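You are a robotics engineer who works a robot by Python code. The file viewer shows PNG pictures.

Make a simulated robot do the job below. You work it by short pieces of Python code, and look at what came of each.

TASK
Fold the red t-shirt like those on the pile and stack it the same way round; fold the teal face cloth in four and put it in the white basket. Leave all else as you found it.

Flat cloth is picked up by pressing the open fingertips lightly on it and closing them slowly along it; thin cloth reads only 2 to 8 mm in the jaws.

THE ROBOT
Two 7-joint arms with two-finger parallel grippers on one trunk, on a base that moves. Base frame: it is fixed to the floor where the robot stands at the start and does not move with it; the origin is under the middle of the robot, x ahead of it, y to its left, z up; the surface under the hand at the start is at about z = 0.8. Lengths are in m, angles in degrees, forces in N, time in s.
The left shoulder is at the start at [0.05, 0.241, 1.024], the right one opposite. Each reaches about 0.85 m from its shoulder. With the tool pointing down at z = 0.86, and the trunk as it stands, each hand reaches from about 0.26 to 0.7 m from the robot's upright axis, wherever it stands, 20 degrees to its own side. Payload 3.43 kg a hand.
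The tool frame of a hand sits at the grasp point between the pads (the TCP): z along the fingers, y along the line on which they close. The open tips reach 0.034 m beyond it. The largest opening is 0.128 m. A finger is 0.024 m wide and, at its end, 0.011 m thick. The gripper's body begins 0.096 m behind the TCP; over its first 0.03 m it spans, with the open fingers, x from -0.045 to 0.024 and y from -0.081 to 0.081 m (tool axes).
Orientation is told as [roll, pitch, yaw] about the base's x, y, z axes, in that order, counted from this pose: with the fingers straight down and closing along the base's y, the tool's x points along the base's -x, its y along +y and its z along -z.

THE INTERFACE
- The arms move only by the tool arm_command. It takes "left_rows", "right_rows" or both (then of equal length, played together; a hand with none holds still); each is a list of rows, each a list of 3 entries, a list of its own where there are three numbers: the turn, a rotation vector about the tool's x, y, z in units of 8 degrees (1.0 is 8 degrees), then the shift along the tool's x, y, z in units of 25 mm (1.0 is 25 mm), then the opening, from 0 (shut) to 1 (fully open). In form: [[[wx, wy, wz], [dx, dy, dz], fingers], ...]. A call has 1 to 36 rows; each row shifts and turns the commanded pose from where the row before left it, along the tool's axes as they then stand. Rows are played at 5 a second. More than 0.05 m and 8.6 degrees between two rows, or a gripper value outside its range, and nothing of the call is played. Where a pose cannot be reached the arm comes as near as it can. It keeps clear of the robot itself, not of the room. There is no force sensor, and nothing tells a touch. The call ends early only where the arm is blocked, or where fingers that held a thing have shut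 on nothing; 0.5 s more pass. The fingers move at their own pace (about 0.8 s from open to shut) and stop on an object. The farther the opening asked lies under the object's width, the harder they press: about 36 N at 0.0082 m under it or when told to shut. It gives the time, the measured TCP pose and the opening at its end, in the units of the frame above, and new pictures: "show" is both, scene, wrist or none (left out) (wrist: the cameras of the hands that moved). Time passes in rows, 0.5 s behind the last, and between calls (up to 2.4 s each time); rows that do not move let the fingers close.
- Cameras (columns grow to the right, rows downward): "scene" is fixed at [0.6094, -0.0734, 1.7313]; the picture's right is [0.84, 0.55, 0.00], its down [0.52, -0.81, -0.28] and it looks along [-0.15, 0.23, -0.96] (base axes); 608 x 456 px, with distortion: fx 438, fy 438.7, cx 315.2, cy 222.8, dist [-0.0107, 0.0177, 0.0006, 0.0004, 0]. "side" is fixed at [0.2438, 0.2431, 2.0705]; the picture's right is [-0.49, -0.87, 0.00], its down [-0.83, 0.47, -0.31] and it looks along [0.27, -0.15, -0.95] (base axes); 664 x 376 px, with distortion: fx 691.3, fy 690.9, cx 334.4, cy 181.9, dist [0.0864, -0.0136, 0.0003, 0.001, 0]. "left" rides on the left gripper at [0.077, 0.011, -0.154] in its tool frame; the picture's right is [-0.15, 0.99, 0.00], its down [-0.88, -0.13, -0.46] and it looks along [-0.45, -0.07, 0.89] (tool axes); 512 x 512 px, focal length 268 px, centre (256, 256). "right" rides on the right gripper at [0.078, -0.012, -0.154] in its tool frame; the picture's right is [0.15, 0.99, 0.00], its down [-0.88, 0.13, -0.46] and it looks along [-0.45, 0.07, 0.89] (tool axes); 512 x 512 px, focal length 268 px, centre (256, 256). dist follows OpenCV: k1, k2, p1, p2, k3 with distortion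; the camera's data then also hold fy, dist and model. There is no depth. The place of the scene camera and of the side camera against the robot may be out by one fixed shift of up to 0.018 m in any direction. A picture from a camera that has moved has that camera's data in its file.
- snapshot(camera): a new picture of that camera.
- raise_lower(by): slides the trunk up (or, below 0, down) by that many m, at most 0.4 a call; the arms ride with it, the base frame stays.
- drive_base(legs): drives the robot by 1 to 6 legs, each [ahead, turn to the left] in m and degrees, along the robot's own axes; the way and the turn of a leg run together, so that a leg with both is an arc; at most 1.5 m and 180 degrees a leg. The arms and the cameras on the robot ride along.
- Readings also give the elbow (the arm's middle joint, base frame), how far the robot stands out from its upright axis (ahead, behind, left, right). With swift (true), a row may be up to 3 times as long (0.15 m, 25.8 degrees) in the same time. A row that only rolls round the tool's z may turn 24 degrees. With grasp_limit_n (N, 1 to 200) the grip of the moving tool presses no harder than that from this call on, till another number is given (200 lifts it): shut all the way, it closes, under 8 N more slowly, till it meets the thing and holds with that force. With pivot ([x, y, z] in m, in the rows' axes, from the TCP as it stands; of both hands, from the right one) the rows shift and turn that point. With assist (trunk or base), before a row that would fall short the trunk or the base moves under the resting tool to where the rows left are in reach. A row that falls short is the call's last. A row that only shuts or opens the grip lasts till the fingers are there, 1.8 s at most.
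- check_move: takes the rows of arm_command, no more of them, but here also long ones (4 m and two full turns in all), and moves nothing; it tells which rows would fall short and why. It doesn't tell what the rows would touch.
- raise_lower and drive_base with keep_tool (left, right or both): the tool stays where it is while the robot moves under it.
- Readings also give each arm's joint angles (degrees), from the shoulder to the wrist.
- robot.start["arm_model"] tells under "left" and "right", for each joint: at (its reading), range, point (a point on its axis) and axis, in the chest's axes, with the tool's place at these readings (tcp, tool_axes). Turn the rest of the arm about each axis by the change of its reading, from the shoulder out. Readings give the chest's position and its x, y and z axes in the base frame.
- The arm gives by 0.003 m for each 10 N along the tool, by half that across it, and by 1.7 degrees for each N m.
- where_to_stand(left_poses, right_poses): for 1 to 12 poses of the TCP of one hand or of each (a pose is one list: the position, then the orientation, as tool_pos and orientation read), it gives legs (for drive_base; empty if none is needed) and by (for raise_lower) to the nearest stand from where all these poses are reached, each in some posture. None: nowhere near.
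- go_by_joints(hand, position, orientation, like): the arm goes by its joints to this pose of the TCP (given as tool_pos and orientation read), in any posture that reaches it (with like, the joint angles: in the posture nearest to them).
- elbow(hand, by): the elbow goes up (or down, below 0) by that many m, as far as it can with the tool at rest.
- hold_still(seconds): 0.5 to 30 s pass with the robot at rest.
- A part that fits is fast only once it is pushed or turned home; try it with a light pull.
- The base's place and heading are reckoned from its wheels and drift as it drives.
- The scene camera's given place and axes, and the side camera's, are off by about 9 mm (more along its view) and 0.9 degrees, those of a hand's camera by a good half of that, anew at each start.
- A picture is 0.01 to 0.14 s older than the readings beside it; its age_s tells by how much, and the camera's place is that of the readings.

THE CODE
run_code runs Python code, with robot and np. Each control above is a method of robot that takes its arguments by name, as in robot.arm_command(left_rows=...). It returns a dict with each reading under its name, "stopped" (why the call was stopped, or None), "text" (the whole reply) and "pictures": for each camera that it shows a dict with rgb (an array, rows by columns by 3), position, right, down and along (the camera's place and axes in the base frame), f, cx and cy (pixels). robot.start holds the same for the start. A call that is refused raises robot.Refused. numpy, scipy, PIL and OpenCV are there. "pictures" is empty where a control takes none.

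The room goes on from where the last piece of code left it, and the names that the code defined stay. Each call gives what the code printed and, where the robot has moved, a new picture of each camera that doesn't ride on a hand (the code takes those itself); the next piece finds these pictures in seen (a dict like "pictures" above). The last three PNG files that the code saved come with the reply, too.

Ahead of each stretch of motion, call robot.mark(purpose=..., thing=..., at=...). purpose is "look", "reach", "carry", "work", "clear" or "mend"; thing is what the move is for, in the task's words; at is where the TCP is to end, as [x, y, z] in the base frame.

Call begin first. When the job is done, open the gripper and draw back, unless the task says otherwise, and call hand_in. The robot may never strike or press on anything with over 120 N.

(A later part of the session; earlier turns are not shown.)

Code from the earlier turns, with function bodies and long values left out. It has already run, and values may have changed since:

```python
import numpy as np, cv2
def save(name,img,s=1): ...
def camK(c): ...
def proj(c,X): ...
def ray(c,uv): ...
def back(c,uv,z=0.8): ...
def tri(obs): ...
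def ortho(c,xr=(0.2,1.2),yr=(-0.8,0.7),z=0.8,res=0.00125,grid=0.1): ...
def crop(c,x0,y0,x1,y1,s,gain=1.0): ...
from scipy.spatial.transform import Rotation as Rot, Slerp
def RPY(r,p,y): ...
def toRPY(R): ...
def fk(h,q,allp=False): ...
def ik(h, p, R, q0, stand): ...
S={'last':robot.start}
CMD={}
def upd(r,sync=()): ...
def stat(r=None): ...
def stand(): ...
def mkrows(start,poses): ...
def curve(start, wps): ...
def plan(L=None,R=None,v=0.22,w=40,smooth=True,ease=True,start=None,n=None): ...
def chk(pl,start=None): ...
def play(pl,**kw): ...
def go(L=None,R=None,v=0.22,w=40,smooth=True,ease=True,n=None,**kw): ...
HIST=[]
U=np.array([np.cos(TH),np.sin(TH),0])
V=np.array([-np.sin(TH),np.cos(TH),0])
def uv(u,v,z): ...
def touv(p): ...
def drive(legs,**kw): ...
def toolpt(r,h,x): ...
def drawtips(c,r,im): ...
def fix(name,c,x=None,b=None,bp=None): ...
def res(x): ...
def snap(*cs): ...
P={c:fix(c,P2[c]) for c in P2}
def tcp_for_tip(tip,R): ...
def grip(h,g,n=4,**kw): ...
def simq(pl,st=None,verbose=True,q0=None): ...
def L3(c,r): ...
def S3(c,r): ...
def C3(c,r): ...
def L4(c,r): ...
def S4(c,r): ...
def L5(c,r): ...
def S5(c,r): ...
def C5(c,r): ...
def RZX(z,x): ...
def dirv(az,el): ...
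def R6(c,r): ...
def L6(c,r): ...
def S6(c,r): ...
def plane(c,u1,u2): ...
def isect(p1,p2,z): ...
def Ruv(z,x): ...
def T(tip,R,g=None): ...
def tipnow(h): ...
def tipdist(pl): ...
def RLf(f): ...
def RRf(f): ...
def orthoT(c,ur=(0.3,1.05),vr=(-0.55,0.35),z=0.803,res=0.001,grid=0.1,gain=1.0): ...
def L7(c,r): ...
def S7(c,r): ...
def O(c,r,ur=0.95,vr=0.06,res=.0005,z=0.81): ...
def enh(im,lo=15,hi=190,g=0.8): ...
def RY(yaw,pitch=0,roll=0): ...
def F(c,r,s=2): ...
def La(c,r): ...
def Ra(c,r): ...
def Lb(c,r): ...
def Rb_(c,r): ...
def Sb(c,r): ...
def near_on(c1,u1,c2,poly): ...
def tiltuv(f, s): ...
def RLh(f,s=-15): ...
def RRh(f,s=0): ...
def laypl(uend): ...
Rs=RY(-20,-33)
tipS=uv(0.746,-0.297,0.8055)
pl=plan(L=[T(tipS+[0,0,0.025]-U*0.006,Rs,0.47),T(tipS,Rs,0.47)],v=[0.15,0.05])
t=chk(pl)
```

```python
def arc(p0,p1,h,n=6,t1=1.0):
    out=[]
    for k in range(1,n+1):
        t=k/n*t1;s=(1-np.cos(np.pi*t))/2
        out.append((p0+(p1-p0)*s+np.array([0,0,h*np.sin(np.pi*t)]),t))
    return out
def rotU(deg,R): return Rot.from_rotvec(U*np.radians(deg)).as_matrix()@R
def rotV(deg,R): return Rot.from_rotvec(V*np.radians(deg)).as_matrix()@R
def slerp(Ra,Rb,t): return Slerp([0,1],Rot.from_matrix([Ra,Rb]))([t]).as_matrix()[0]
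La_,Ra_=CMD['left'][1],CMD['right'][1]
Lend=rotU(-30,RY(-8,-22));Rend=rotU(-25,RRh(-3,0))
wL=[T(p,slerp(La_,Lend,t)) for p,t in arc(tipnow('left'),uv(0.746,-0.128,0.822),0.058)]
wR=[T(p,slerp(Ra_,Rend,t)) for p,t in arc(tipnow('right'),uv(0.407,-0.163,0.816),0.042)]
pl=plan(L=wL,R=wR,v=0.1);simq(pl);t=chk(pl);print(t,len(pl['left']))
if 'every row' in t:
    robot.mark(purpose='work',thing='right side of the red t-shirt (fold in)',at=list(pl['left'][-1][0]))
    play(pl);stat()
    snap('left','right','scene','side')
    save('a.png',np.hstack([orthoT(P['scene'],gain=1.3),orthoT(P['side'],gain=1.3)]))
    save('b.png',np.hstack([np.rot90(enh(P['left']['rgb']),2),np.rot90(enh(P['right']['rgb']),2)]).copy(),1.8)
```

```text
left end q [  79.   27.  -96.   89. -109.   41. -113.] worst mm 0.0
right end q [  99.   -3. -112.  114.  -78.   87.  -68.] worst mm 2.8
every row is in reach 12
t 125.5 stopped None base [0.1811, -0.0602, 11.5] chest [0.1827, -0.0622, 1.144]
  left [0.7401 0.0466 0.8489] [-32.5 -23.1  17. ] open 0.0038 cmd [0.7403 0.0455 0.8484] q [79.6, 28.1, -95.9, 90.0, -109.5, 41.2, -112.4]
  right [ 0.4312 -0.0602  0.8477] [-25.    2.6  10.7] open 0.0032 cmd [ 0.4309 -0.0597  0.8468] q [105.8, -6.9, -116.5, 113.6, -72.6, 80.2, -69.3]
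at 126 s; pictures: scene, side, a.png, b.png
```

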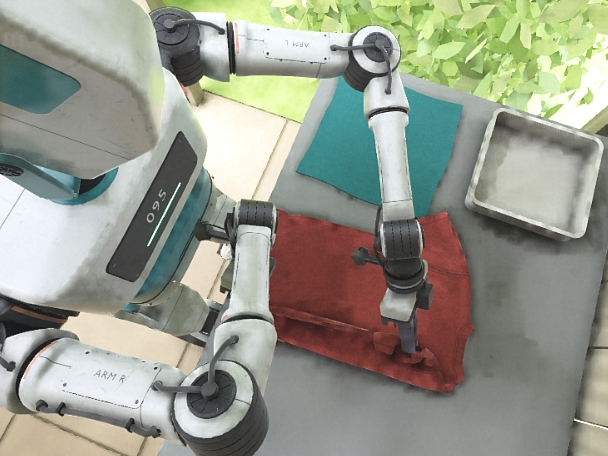

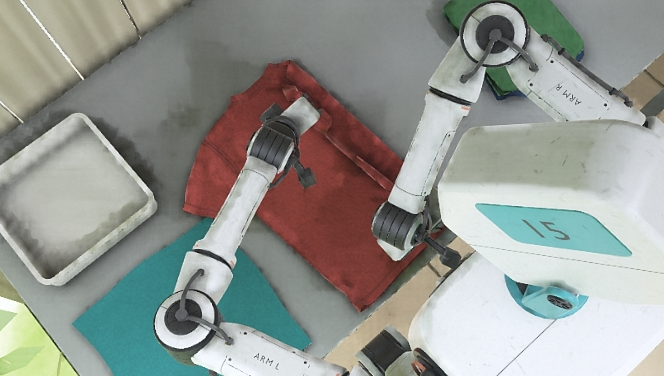

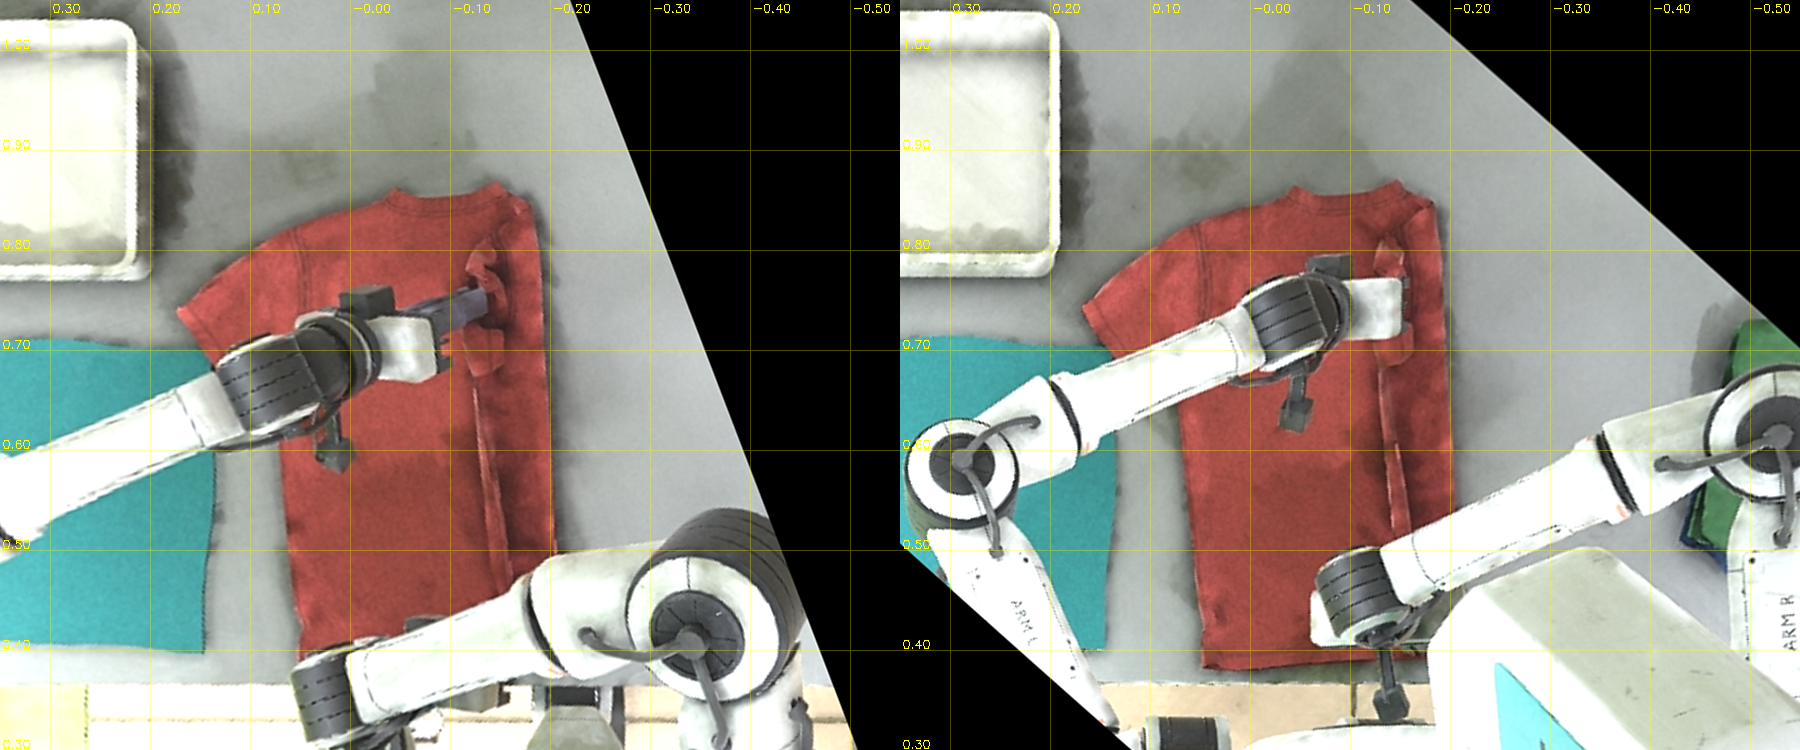

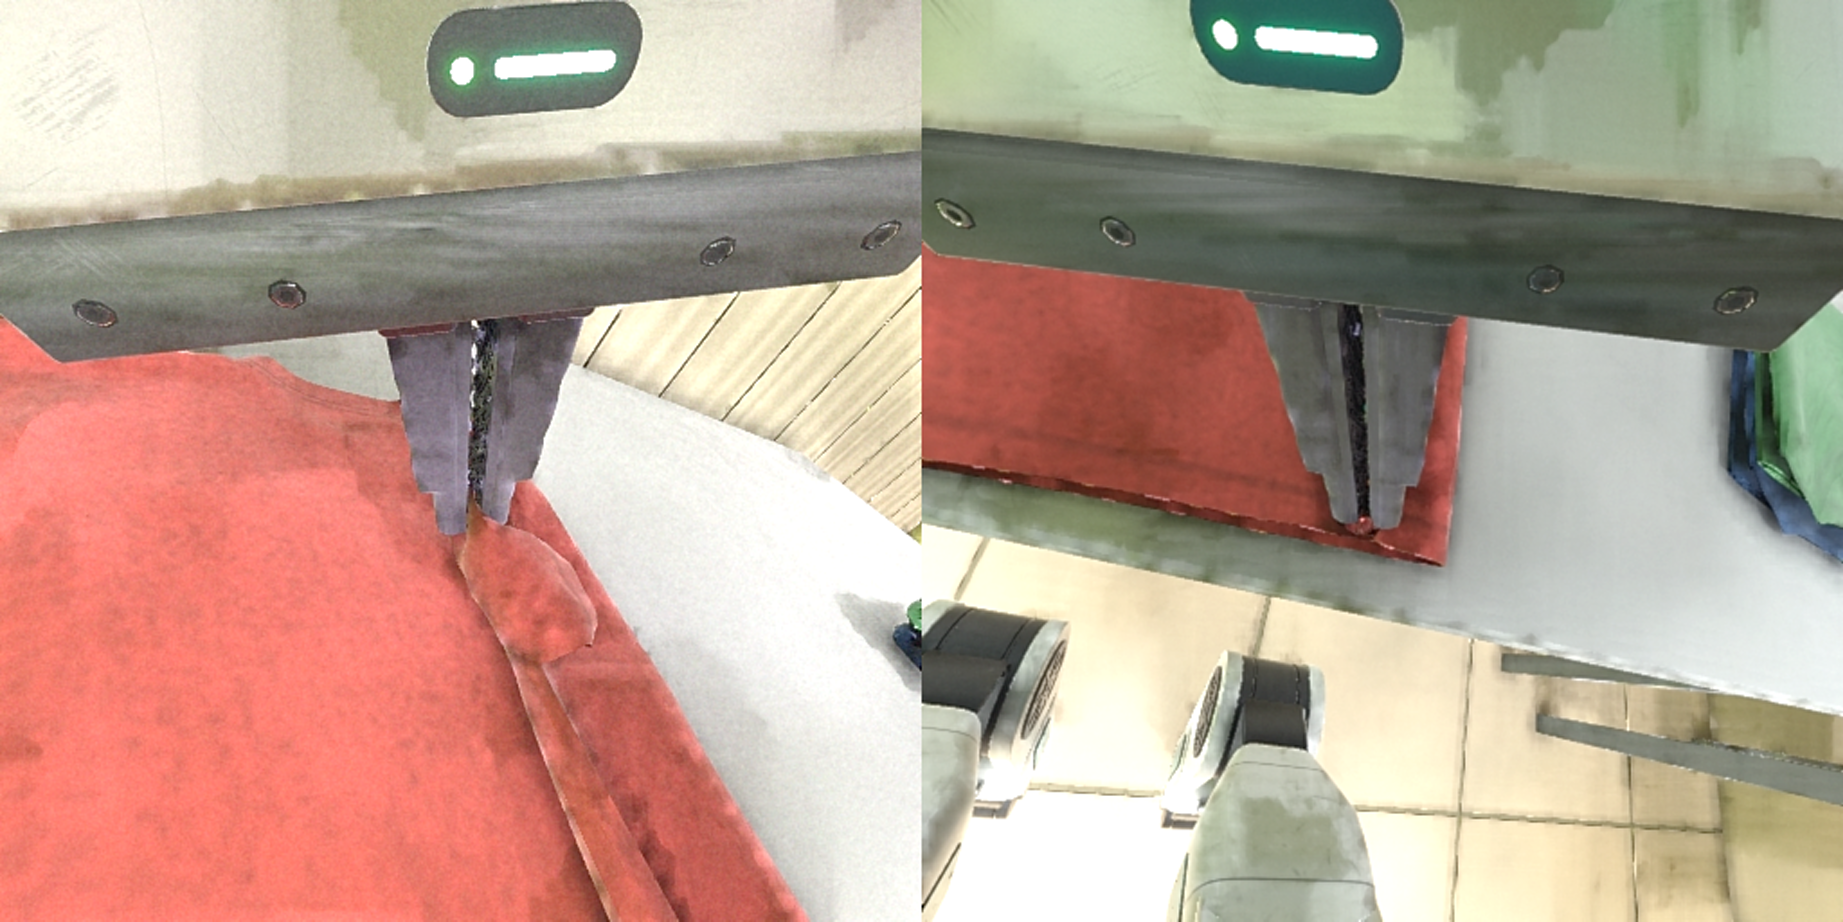

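```python
robot.mark(purpose='clear',thing='right side of the red t-shirt',at=list(uv(0.72,-0.08,0.92)))
go(L=[(CMD['left'][0]+[0,0,0.005]-V*0.004,None,0.22)],R=[(CMD['right'][0]+[0,0,0.005],None,0.22)],n=3,ease=False)
wL=[T(uv(0.74,-0.10,0.875),Lend,0.3),T(uv(0.58,0.04,0.90),RY(0,-5,-10),0.35),T(uv(0.425,0.045,0.86),RY(8,10,0),0.38)]
wR=[T(uv(0.415,-0.15,0.865),Rend,0.3),T(uv(0.50,-0.19,0.92),RY(0,-5,-5),0.35),T(uv(0.62,-0.19,0.93),RY(5,-15,0),0.35)]
pl=plan(L=wL,R=wR,v=0.22);simq(pl);t=chk(pl);print(t,len(pl['left']))
if 'every row' in t:
    robot.mark(purpose='reach',thing='left side of the red t-shirt',at=list(uv(0.40,0.04,0.84)))
    play(pl);stat()
    snap('left','right','scene','side')
    save('a.png',np.hstack([orthoT(P['scene'],gain=1.3),orthoT(P['side'],gain=1.3)]))
    save('b.png',np.hstack([np.rot90(enh(P['left']['rgb']),2),np.rot90(enh(P['right']['rgb']),2)]).copy(),1.8)
```

```text
left end q [  96.   46. -100.  135.  -81.   82.  -84.] worst mm 0.0
right end q [ 114.   30. -109.  113.  -87.   73. -104.] worst mm 0.0
every row is in reach 11
t 129.3 stopped None base [0.1811, -0.0602, 11.5] chest [0.1828, -0.062, 1.1421]
  left [0.4104 0.1345 0.8934] [ 0.3  9.9 20.4] open 0.0467 cmd [0.4117 0.1351 0.8935] q [95.9, 46.1, -100.0, 135.7, -81.3, 82.0, -82.9]
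  right [ 0.6379 -0.0587  0.9639] [ -0.3 -15.   17.1] open 0.0458 cmd [ 0.6376 -0.0584  0.9628] q [114.5, 29.0, -108.0, 112.7, -87.1, 73.3, -103.6]
at 129 s; pictures: scene, side, a.png, b.png
```

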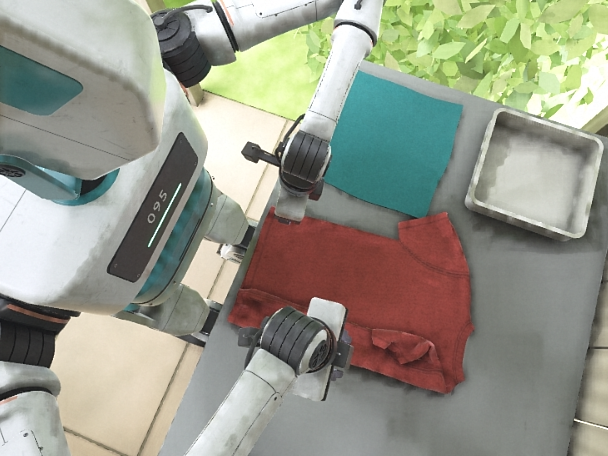

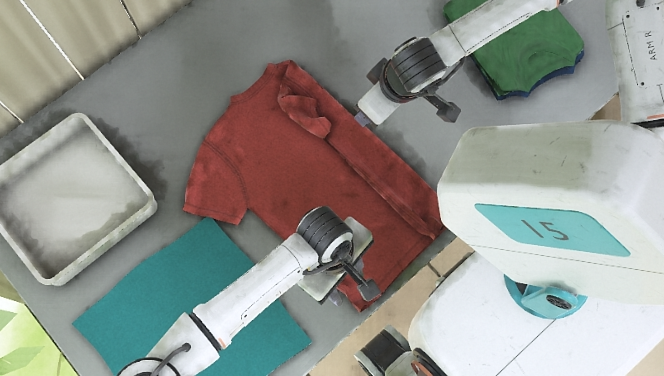

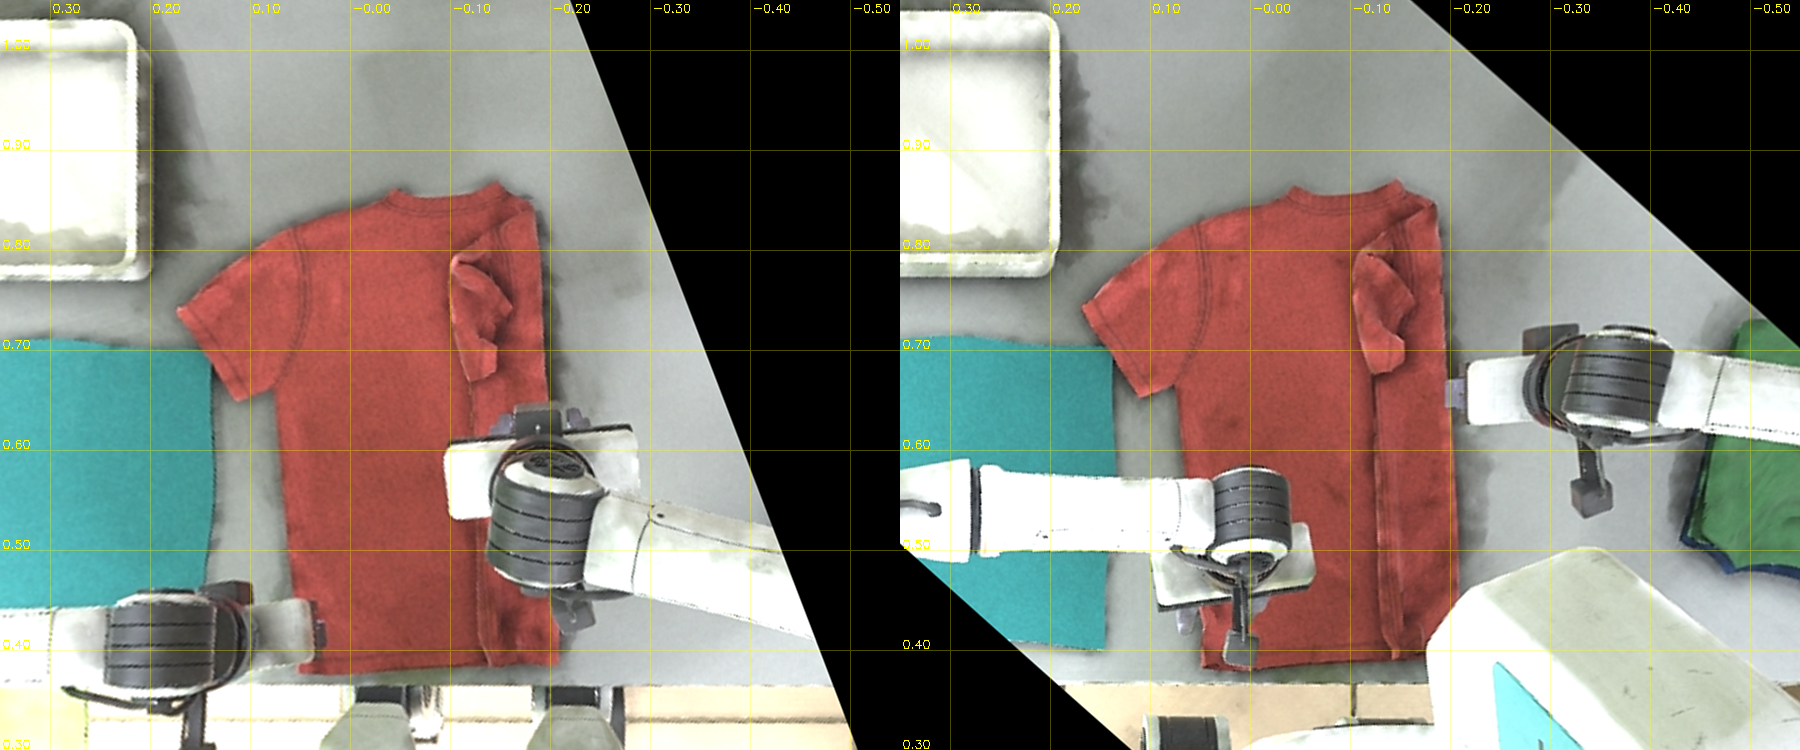

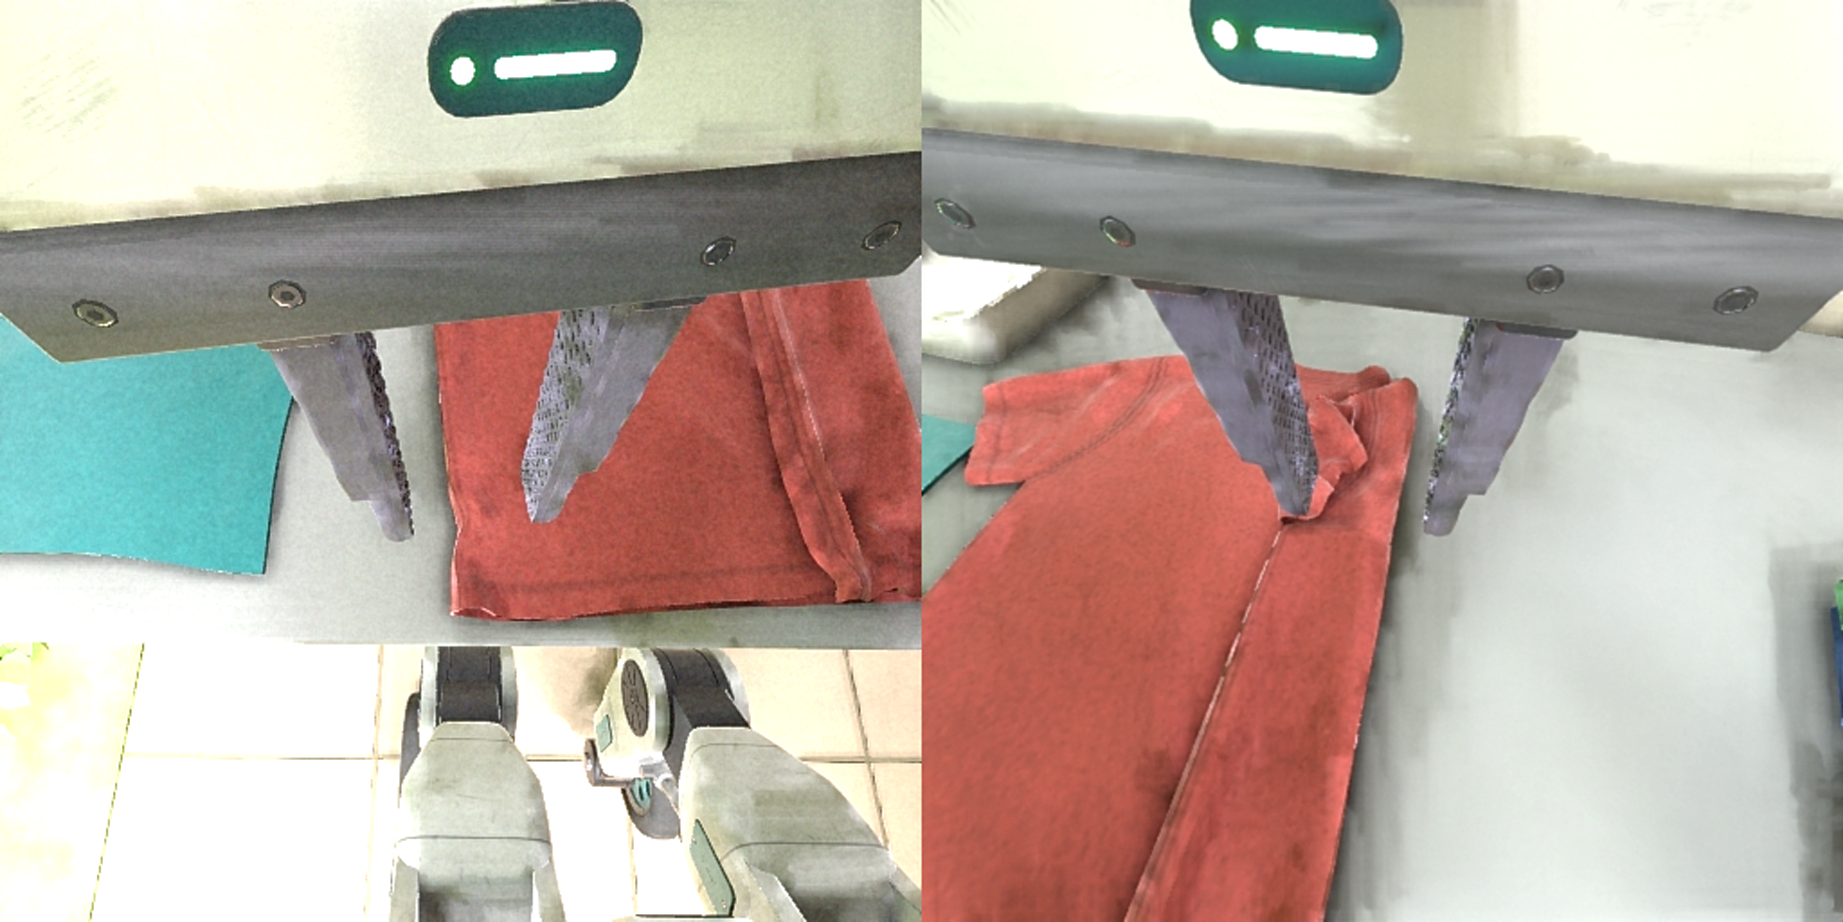

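```python
robot.mark(purpose='reach',thing='right sleeve cuff of the red t-shirt',at=list(uv(0.74,-0.155,0.845)))
go(R=[T(uv(0.735,-0.155,0.875),RY(5,-10),0.36)],v=0.2);stat()
snap('right','scene','side');P13=dict(P)
save('b.png',np.rot90(enh(crop(P['right'],150,100,400,340,4)),2).copy())
save('a.png',np.hstack([orthoT(c,(0.62,0.9),(-0.25,-0.02),0.815,0.0004,0.05,1.6) for c in (P['right'],fix('scene',HIST[-5][1]),fix('side',HIST[-4][1]))]))
print([h[0] for h in HIST[-7:]])
```

```text
t 130.7 stopped None base [0.1811, -0.0602, 11.5] chest [0.1827, -0.062, 1.1438]
  left [0.4107 0.1345 0.8935] [ 0.1 10.  20.4] open 0.0467 cmd [0.4117 0.1351 0.8935] q [95.7, 46.2, -100.1, 135.6, -81.5, 81.8, -83.2]
  right [0.7454 0.     0.9089] [  0.1 -10.   17. ] open 0.0458 cmd [7.455e-01 8.000e-04 9.085e-01] q [101.5, 13.3, -108.5, 74.8, -83.0, 72.0, -125.4]
['left', 'right', 'scene', 'side', 'right', 'scene', 'side']
at 131 s; pictures: scene, side, b.png, a.png
```

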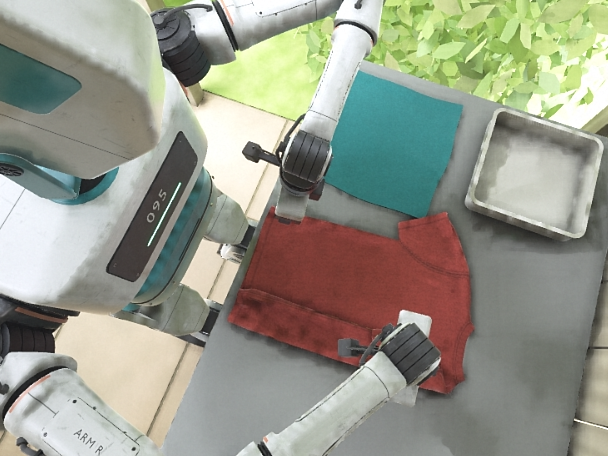

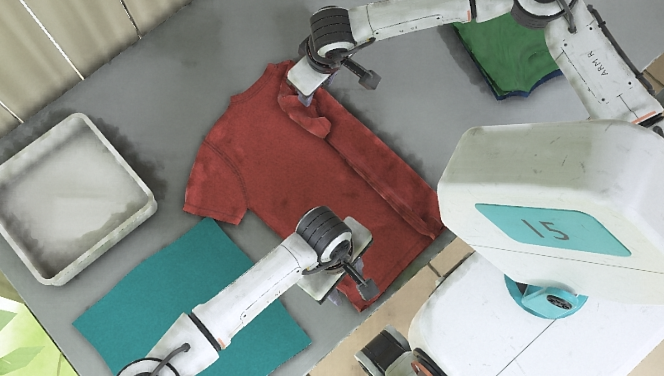

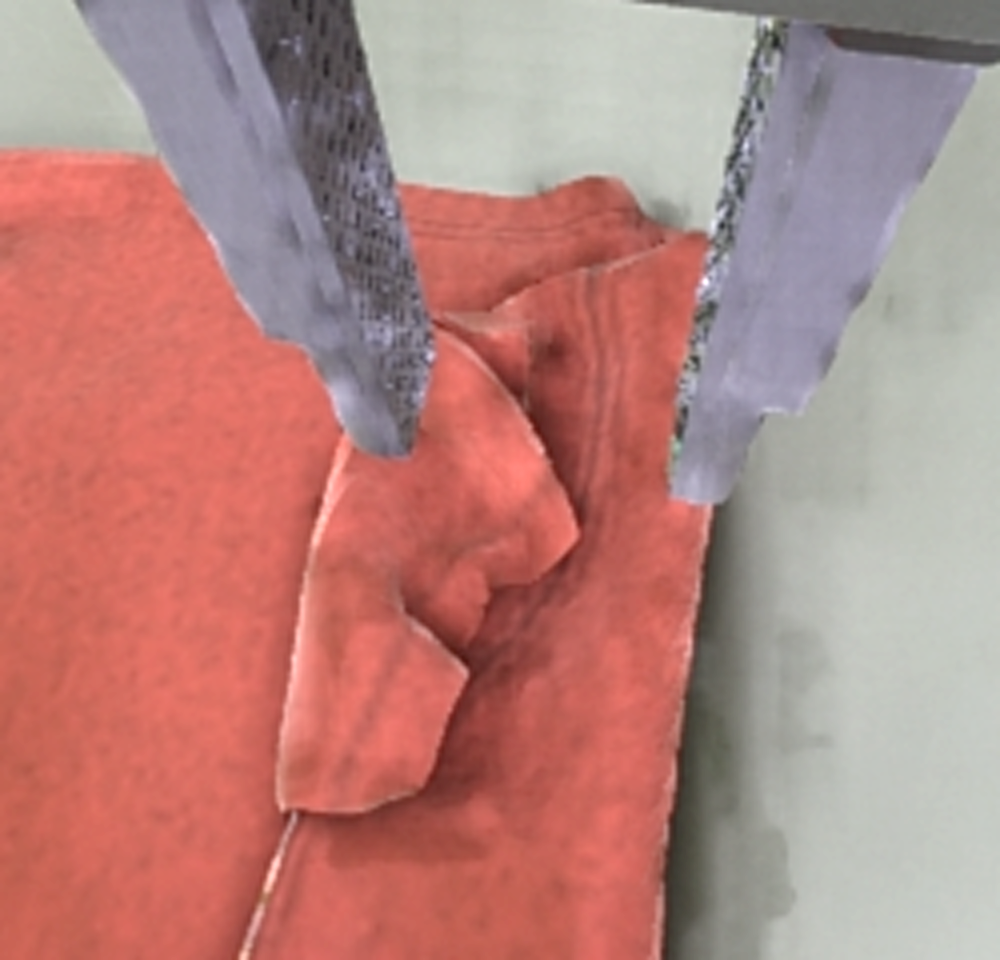

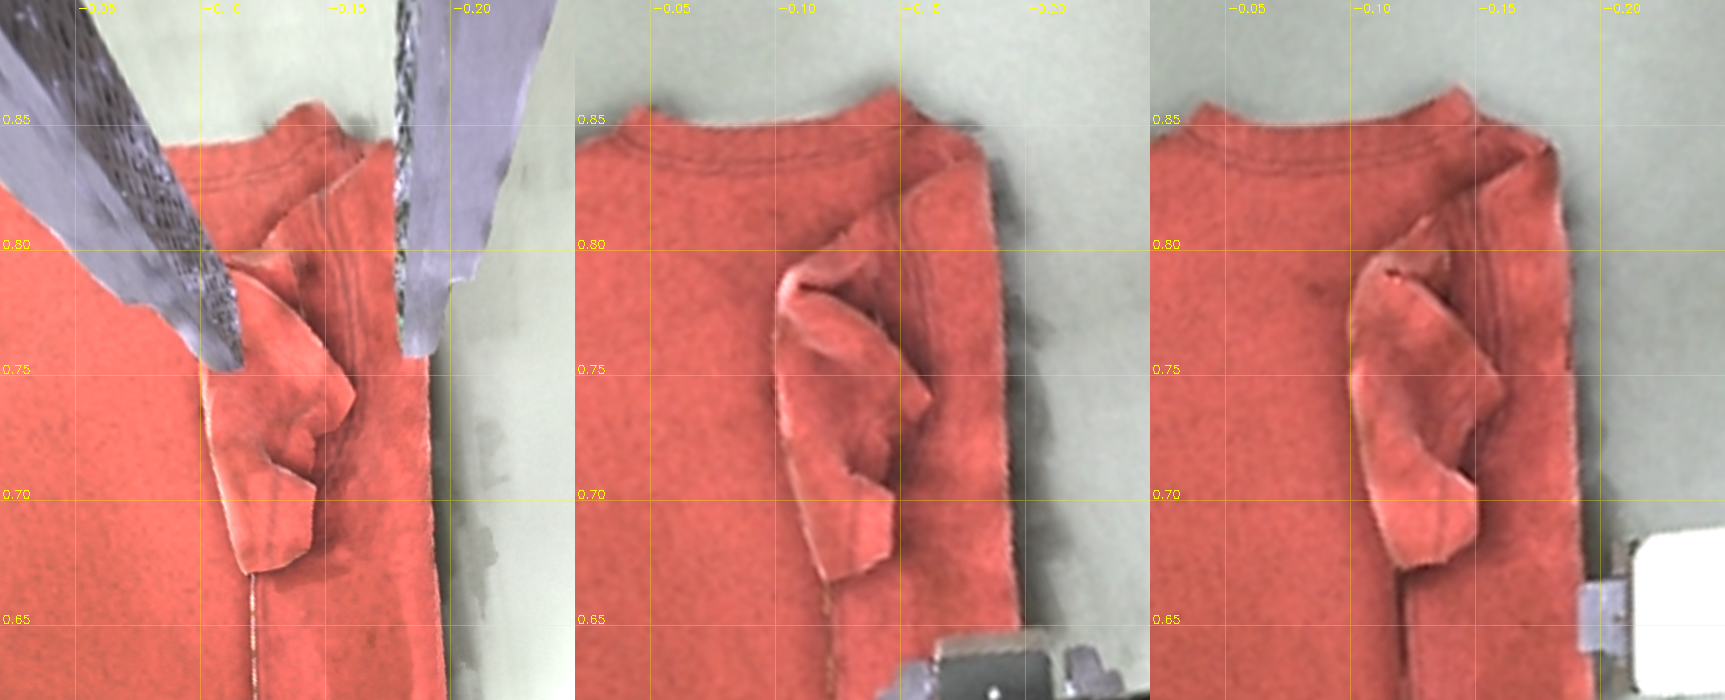

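```python
cs=(P['right'],fix('scene',HIST[-5][1]),fix('side',HIST[-4][1]))
def OO(c,r): return uv(0.9-r*.0004,-0.02-(c%575)*.0004,0.815)
for n,pts in (('tip',((356,396),(932,399),(1504,394))),('fold',((316,487),(893,494),(1475,483))),('lowc',((310,548),(891,553),(1476,533))),('armpit',((250,574),(826,580),(1404,568))),('collar',((320,100),(892,87),(1459,87))),('seamtop',((318,195),(890,195),(1466,188)))):
    X,e=tri([(c,proj(c,OO(*p))) for c,p in zip(cs,pts)]);print(n,np.round(touv(X),4),np.round(e,4))
```

```text
tip [ 0.7415 -0.1623  0.8149] [0.0002 0.0012 0.0012]
fold [ 0.702  -0.1476  0.8258] [0.0005 0.001  0.0014]
lowc [ 0.6782 -0.1465  0.8335] [0.0015 0.0016 0.003 ]
armpit [ 0.6693 -0.1208  0.821 ] [0.0007 0.0018 0.0019]
collar [ 0.8688 -0.1463  0.8061] [0.0005 0.0008 0.0008]
seamtop [ 0.8235 -0.1465  0.814 ] [0.0008 0.0013 0.0017]
at 131 s; pictures: none, as the robot has not moved
```

```python
Rc=RY(0,-6)
tipC=uv(0.735,-0.151,0.8095)
go(R=[T(tipC+[0,0,0.02],Rc,0.29),T(tipC,Rc,0.29)],v=[0.15,0.05]);stat()
robot.mark(purpose='work',thing='right sleeve of the red t-shirt (smooth it inward)',at=list(uv(0.735,-0.05,0.85)))
go(R=[(CMD['right'][0]+V*0.012,None,0.0)],n=4,ease=False);stat()
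snap('right');a=np.rot90(enh(crop(P['right'],150,100,400,340,3.5)),2).copy()
if S['last']['right_opening']>0.001:
    go(R=[T(uv(0.735,-0.122,0.84),rotU(-8,Rc))],v=0.1);stat()
snap('right');save('b.png',np.hstack([a,np.rot90(enh(crop(P['right'],150,100,400,340,3.5)),2)]).copy())
```

```text
t 131.9 stopped None base [0.1811, -0.0602, 11.5] chest [0.1827, -0.0621, 1.1439]
  left [0.4106 0.1345 0.8935] [ 0.1 10.  20.4] open 0.0467 cmd [0.4117 0.1351 0.8935] q [95.7, 46.2, -100.1, 135.6, -81.5, 81.8, -83.2]
  right [0.7472 0.0049 0.8444] [-0.2 -6.3 12.1] open 0.0368 cmd [0.7468 0.0057 0.8433] q [94.1, 8.8, -110.4, 66.3, -83.4, 70.3, -124.2]
t 133.1 stopped None base [0.1811, -0.0602, 11.5] chest [0.1827, -0.062, 1.1438]
  left [0.4107 0.1346 0.8934] [ 0.1 10.  20.4] open 0.0467 cmd [0.4117 0.1351 0.8935] q [95.7, 46.2, -100.1, 135.6, -81.5, 81.8, -83.2]
  right [0.7443 0.0173 0.8445] [-0.2 -6.2 12.1] open 0.0038 cmd [0.7443 0.0174 0.8433] q [93.8, 6.8, -110.1, 64.5, -83.3, 70.7, -123.8]
t 134.2 stopped None base [0.1811, -0.0602, 11.5] chest [0.1828, -0.0621, 1.1438]
  left [0.4109 0.1342 0.8935] [ 0.1 10.  20.4] open 0.0467 cmd [0.4117 0.1351 0.8935] q [95.7, 46.1, -100.1, 135.5, -81.5, 81.8, -83.2]
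  right [0.7398 0.0377 0.8741] [-8.3 -6.  12.9] open 0.0038 cmd [0.7398 0.0386 0.8735] q [96.3, -2.7, -110.8, 55.8, -82.4, 79.8, -123.9]
at 134 s; pictures: scene, side, b.png
```

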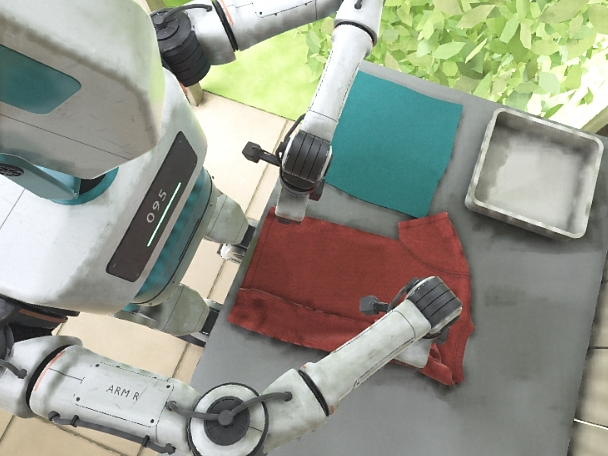

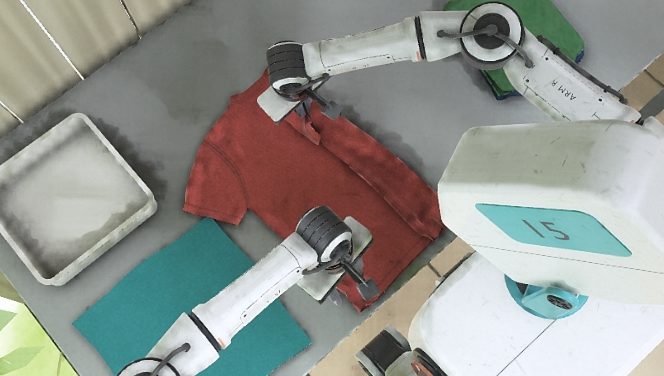

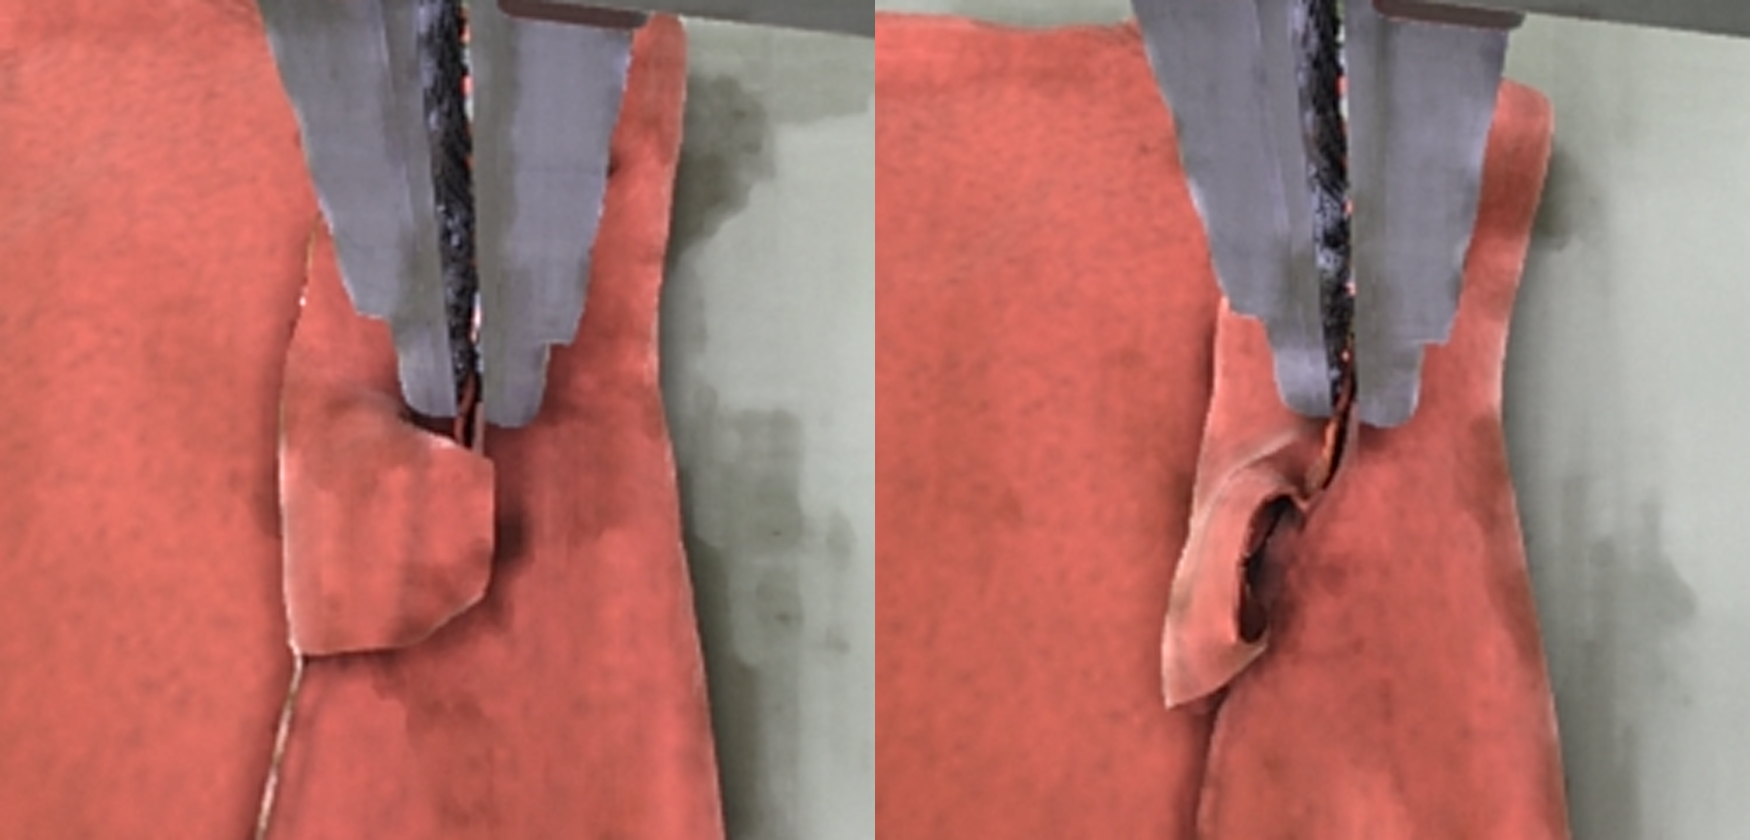

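```python
snap('right','scene','side')
save('a.png',np.hstack([orthoT(c,(0.58,0.9),(-0.25,-0.02),0.81,0.0004,0.05,1.6) for c in (P['right'],P['scene'],P['side'])]))
save('b.png',np.rot90(enh(crop(P['right'],190,120,330,260,7),40,200,1.2),2).copy())
```

```text
at 134 s; pictures: a.png, b.png
```

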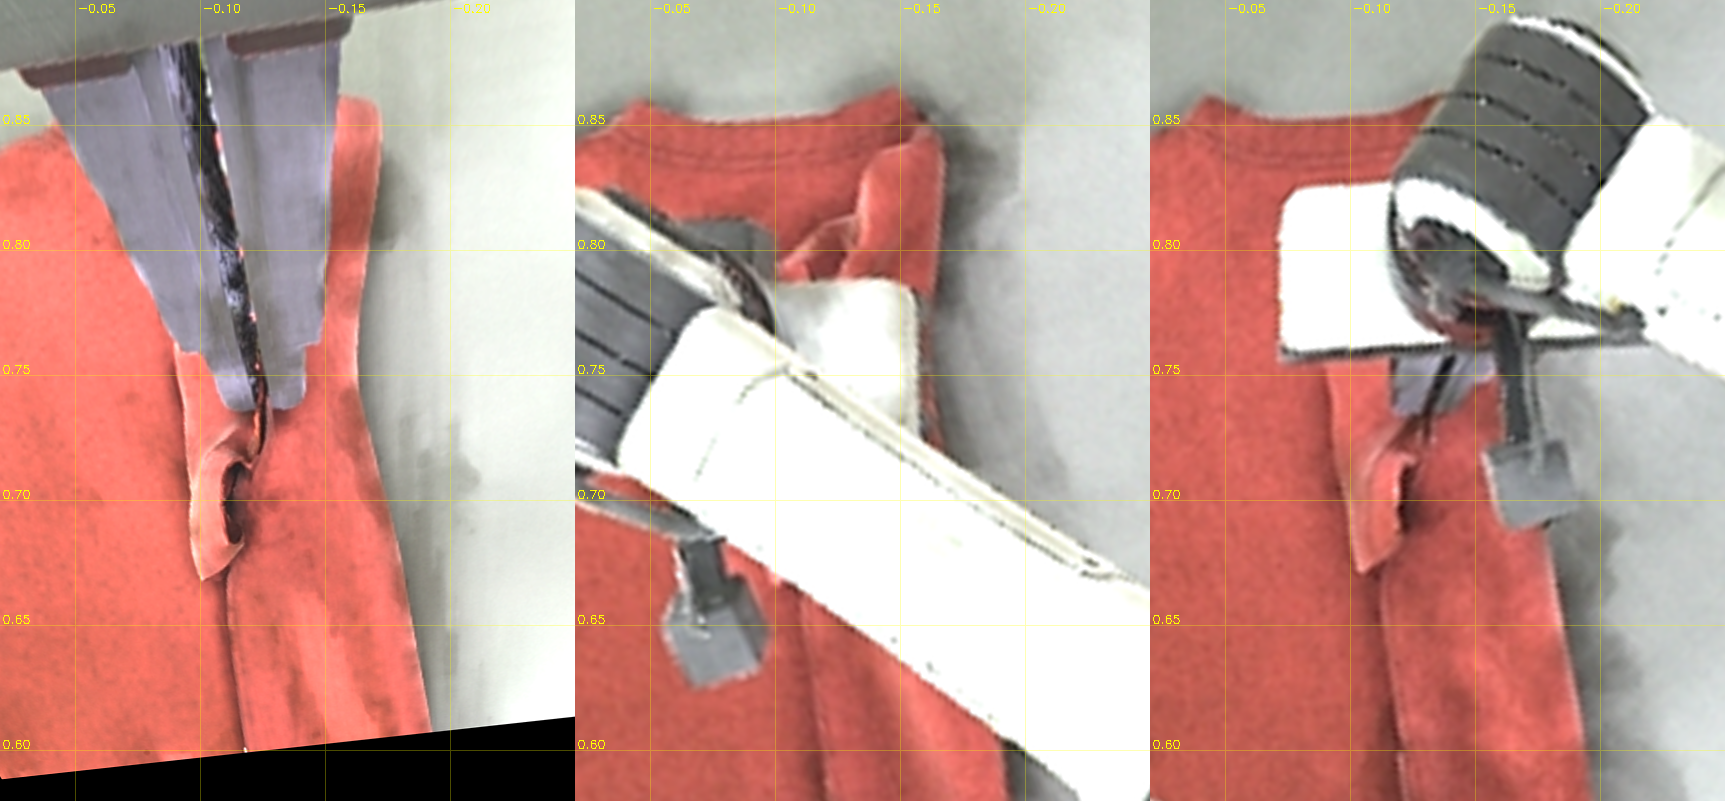

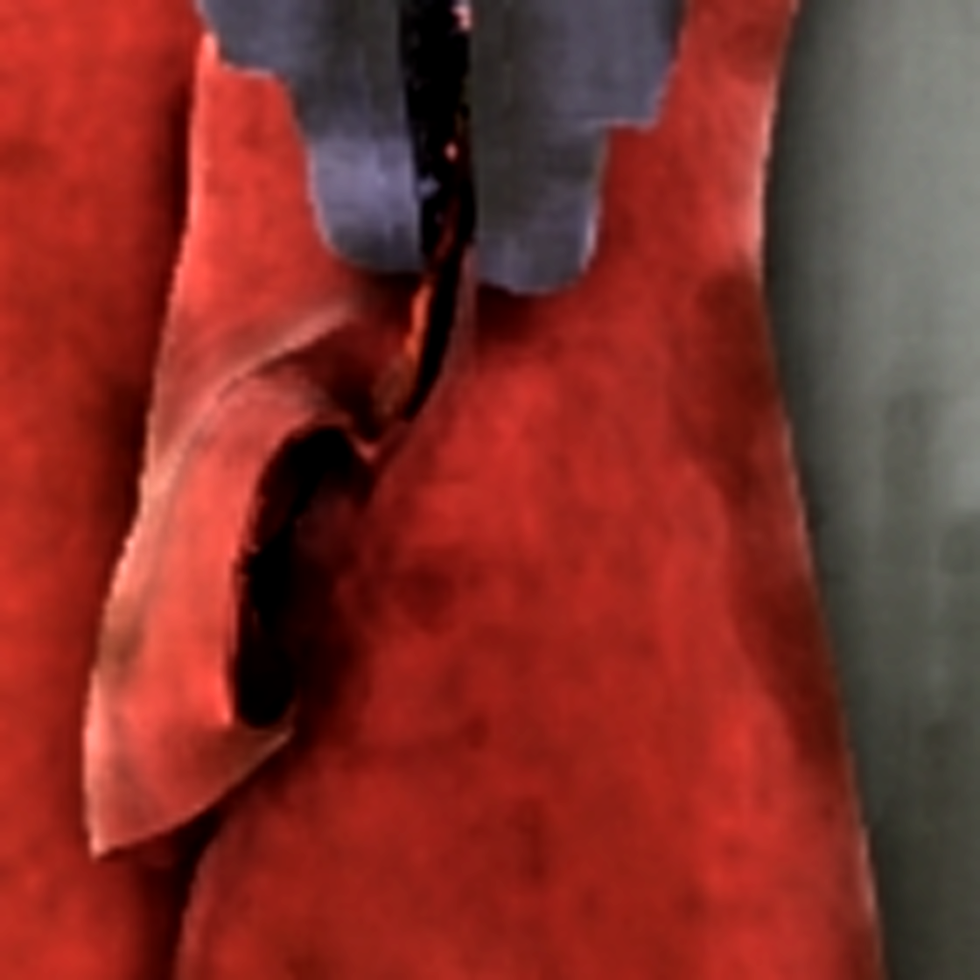

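```python
robot.mark(purpose='mend',thing='right fold of the red t-shirt',at=list(uv(0.733,-0.165,0.85)))
go(R=[T(uv(0.735,-0.165,0.842),Rc),T(uv(0.735,-0.188,0.83),Rc),T(uv(0.735,-0.166,0.815),Rc)],v=0.08)
go(R=[T(uv(0.735,-0.166,0.822),Rc,0.25)],n=3,ease=False);stat()
snap('right','scene','side')
save('a.png',np.hstack([orthoT(c,(0.58,0.9),(-0.25,-0.02),0.81,0.0004,0.05,1.6) for c in (P['right'],P['scene'],P['side'])]))
save('b.png',np.rot90(enh(crop(P['right'],150,100,400,340,4)),2).copy())
```

```text
t 137.2 stopped None base [0.1811, -0.0602, 11.5] chest [0.1828, -0.0621, 1.1445]
  left [0.4108 0.1343 0.8934] [ 0.1 10.  20.4] open 0.0467 cmd [0.4117 0.1351 0.8935] q [95.6, 46.1, -100.2, 135.5, -81.7, 81.8, -83.2]
  right [ 0.7498 -0.0096  0.856 ] [-0.1 -6.  12.2] open 0.0317 cmd [ 0.75   -0.009   0.8558] q [95.8, 11.3, -110.7, 68.4, -82.3, 70.7, -125.0]
at 137 s; pictures: scene, side, a.png, b.png
```

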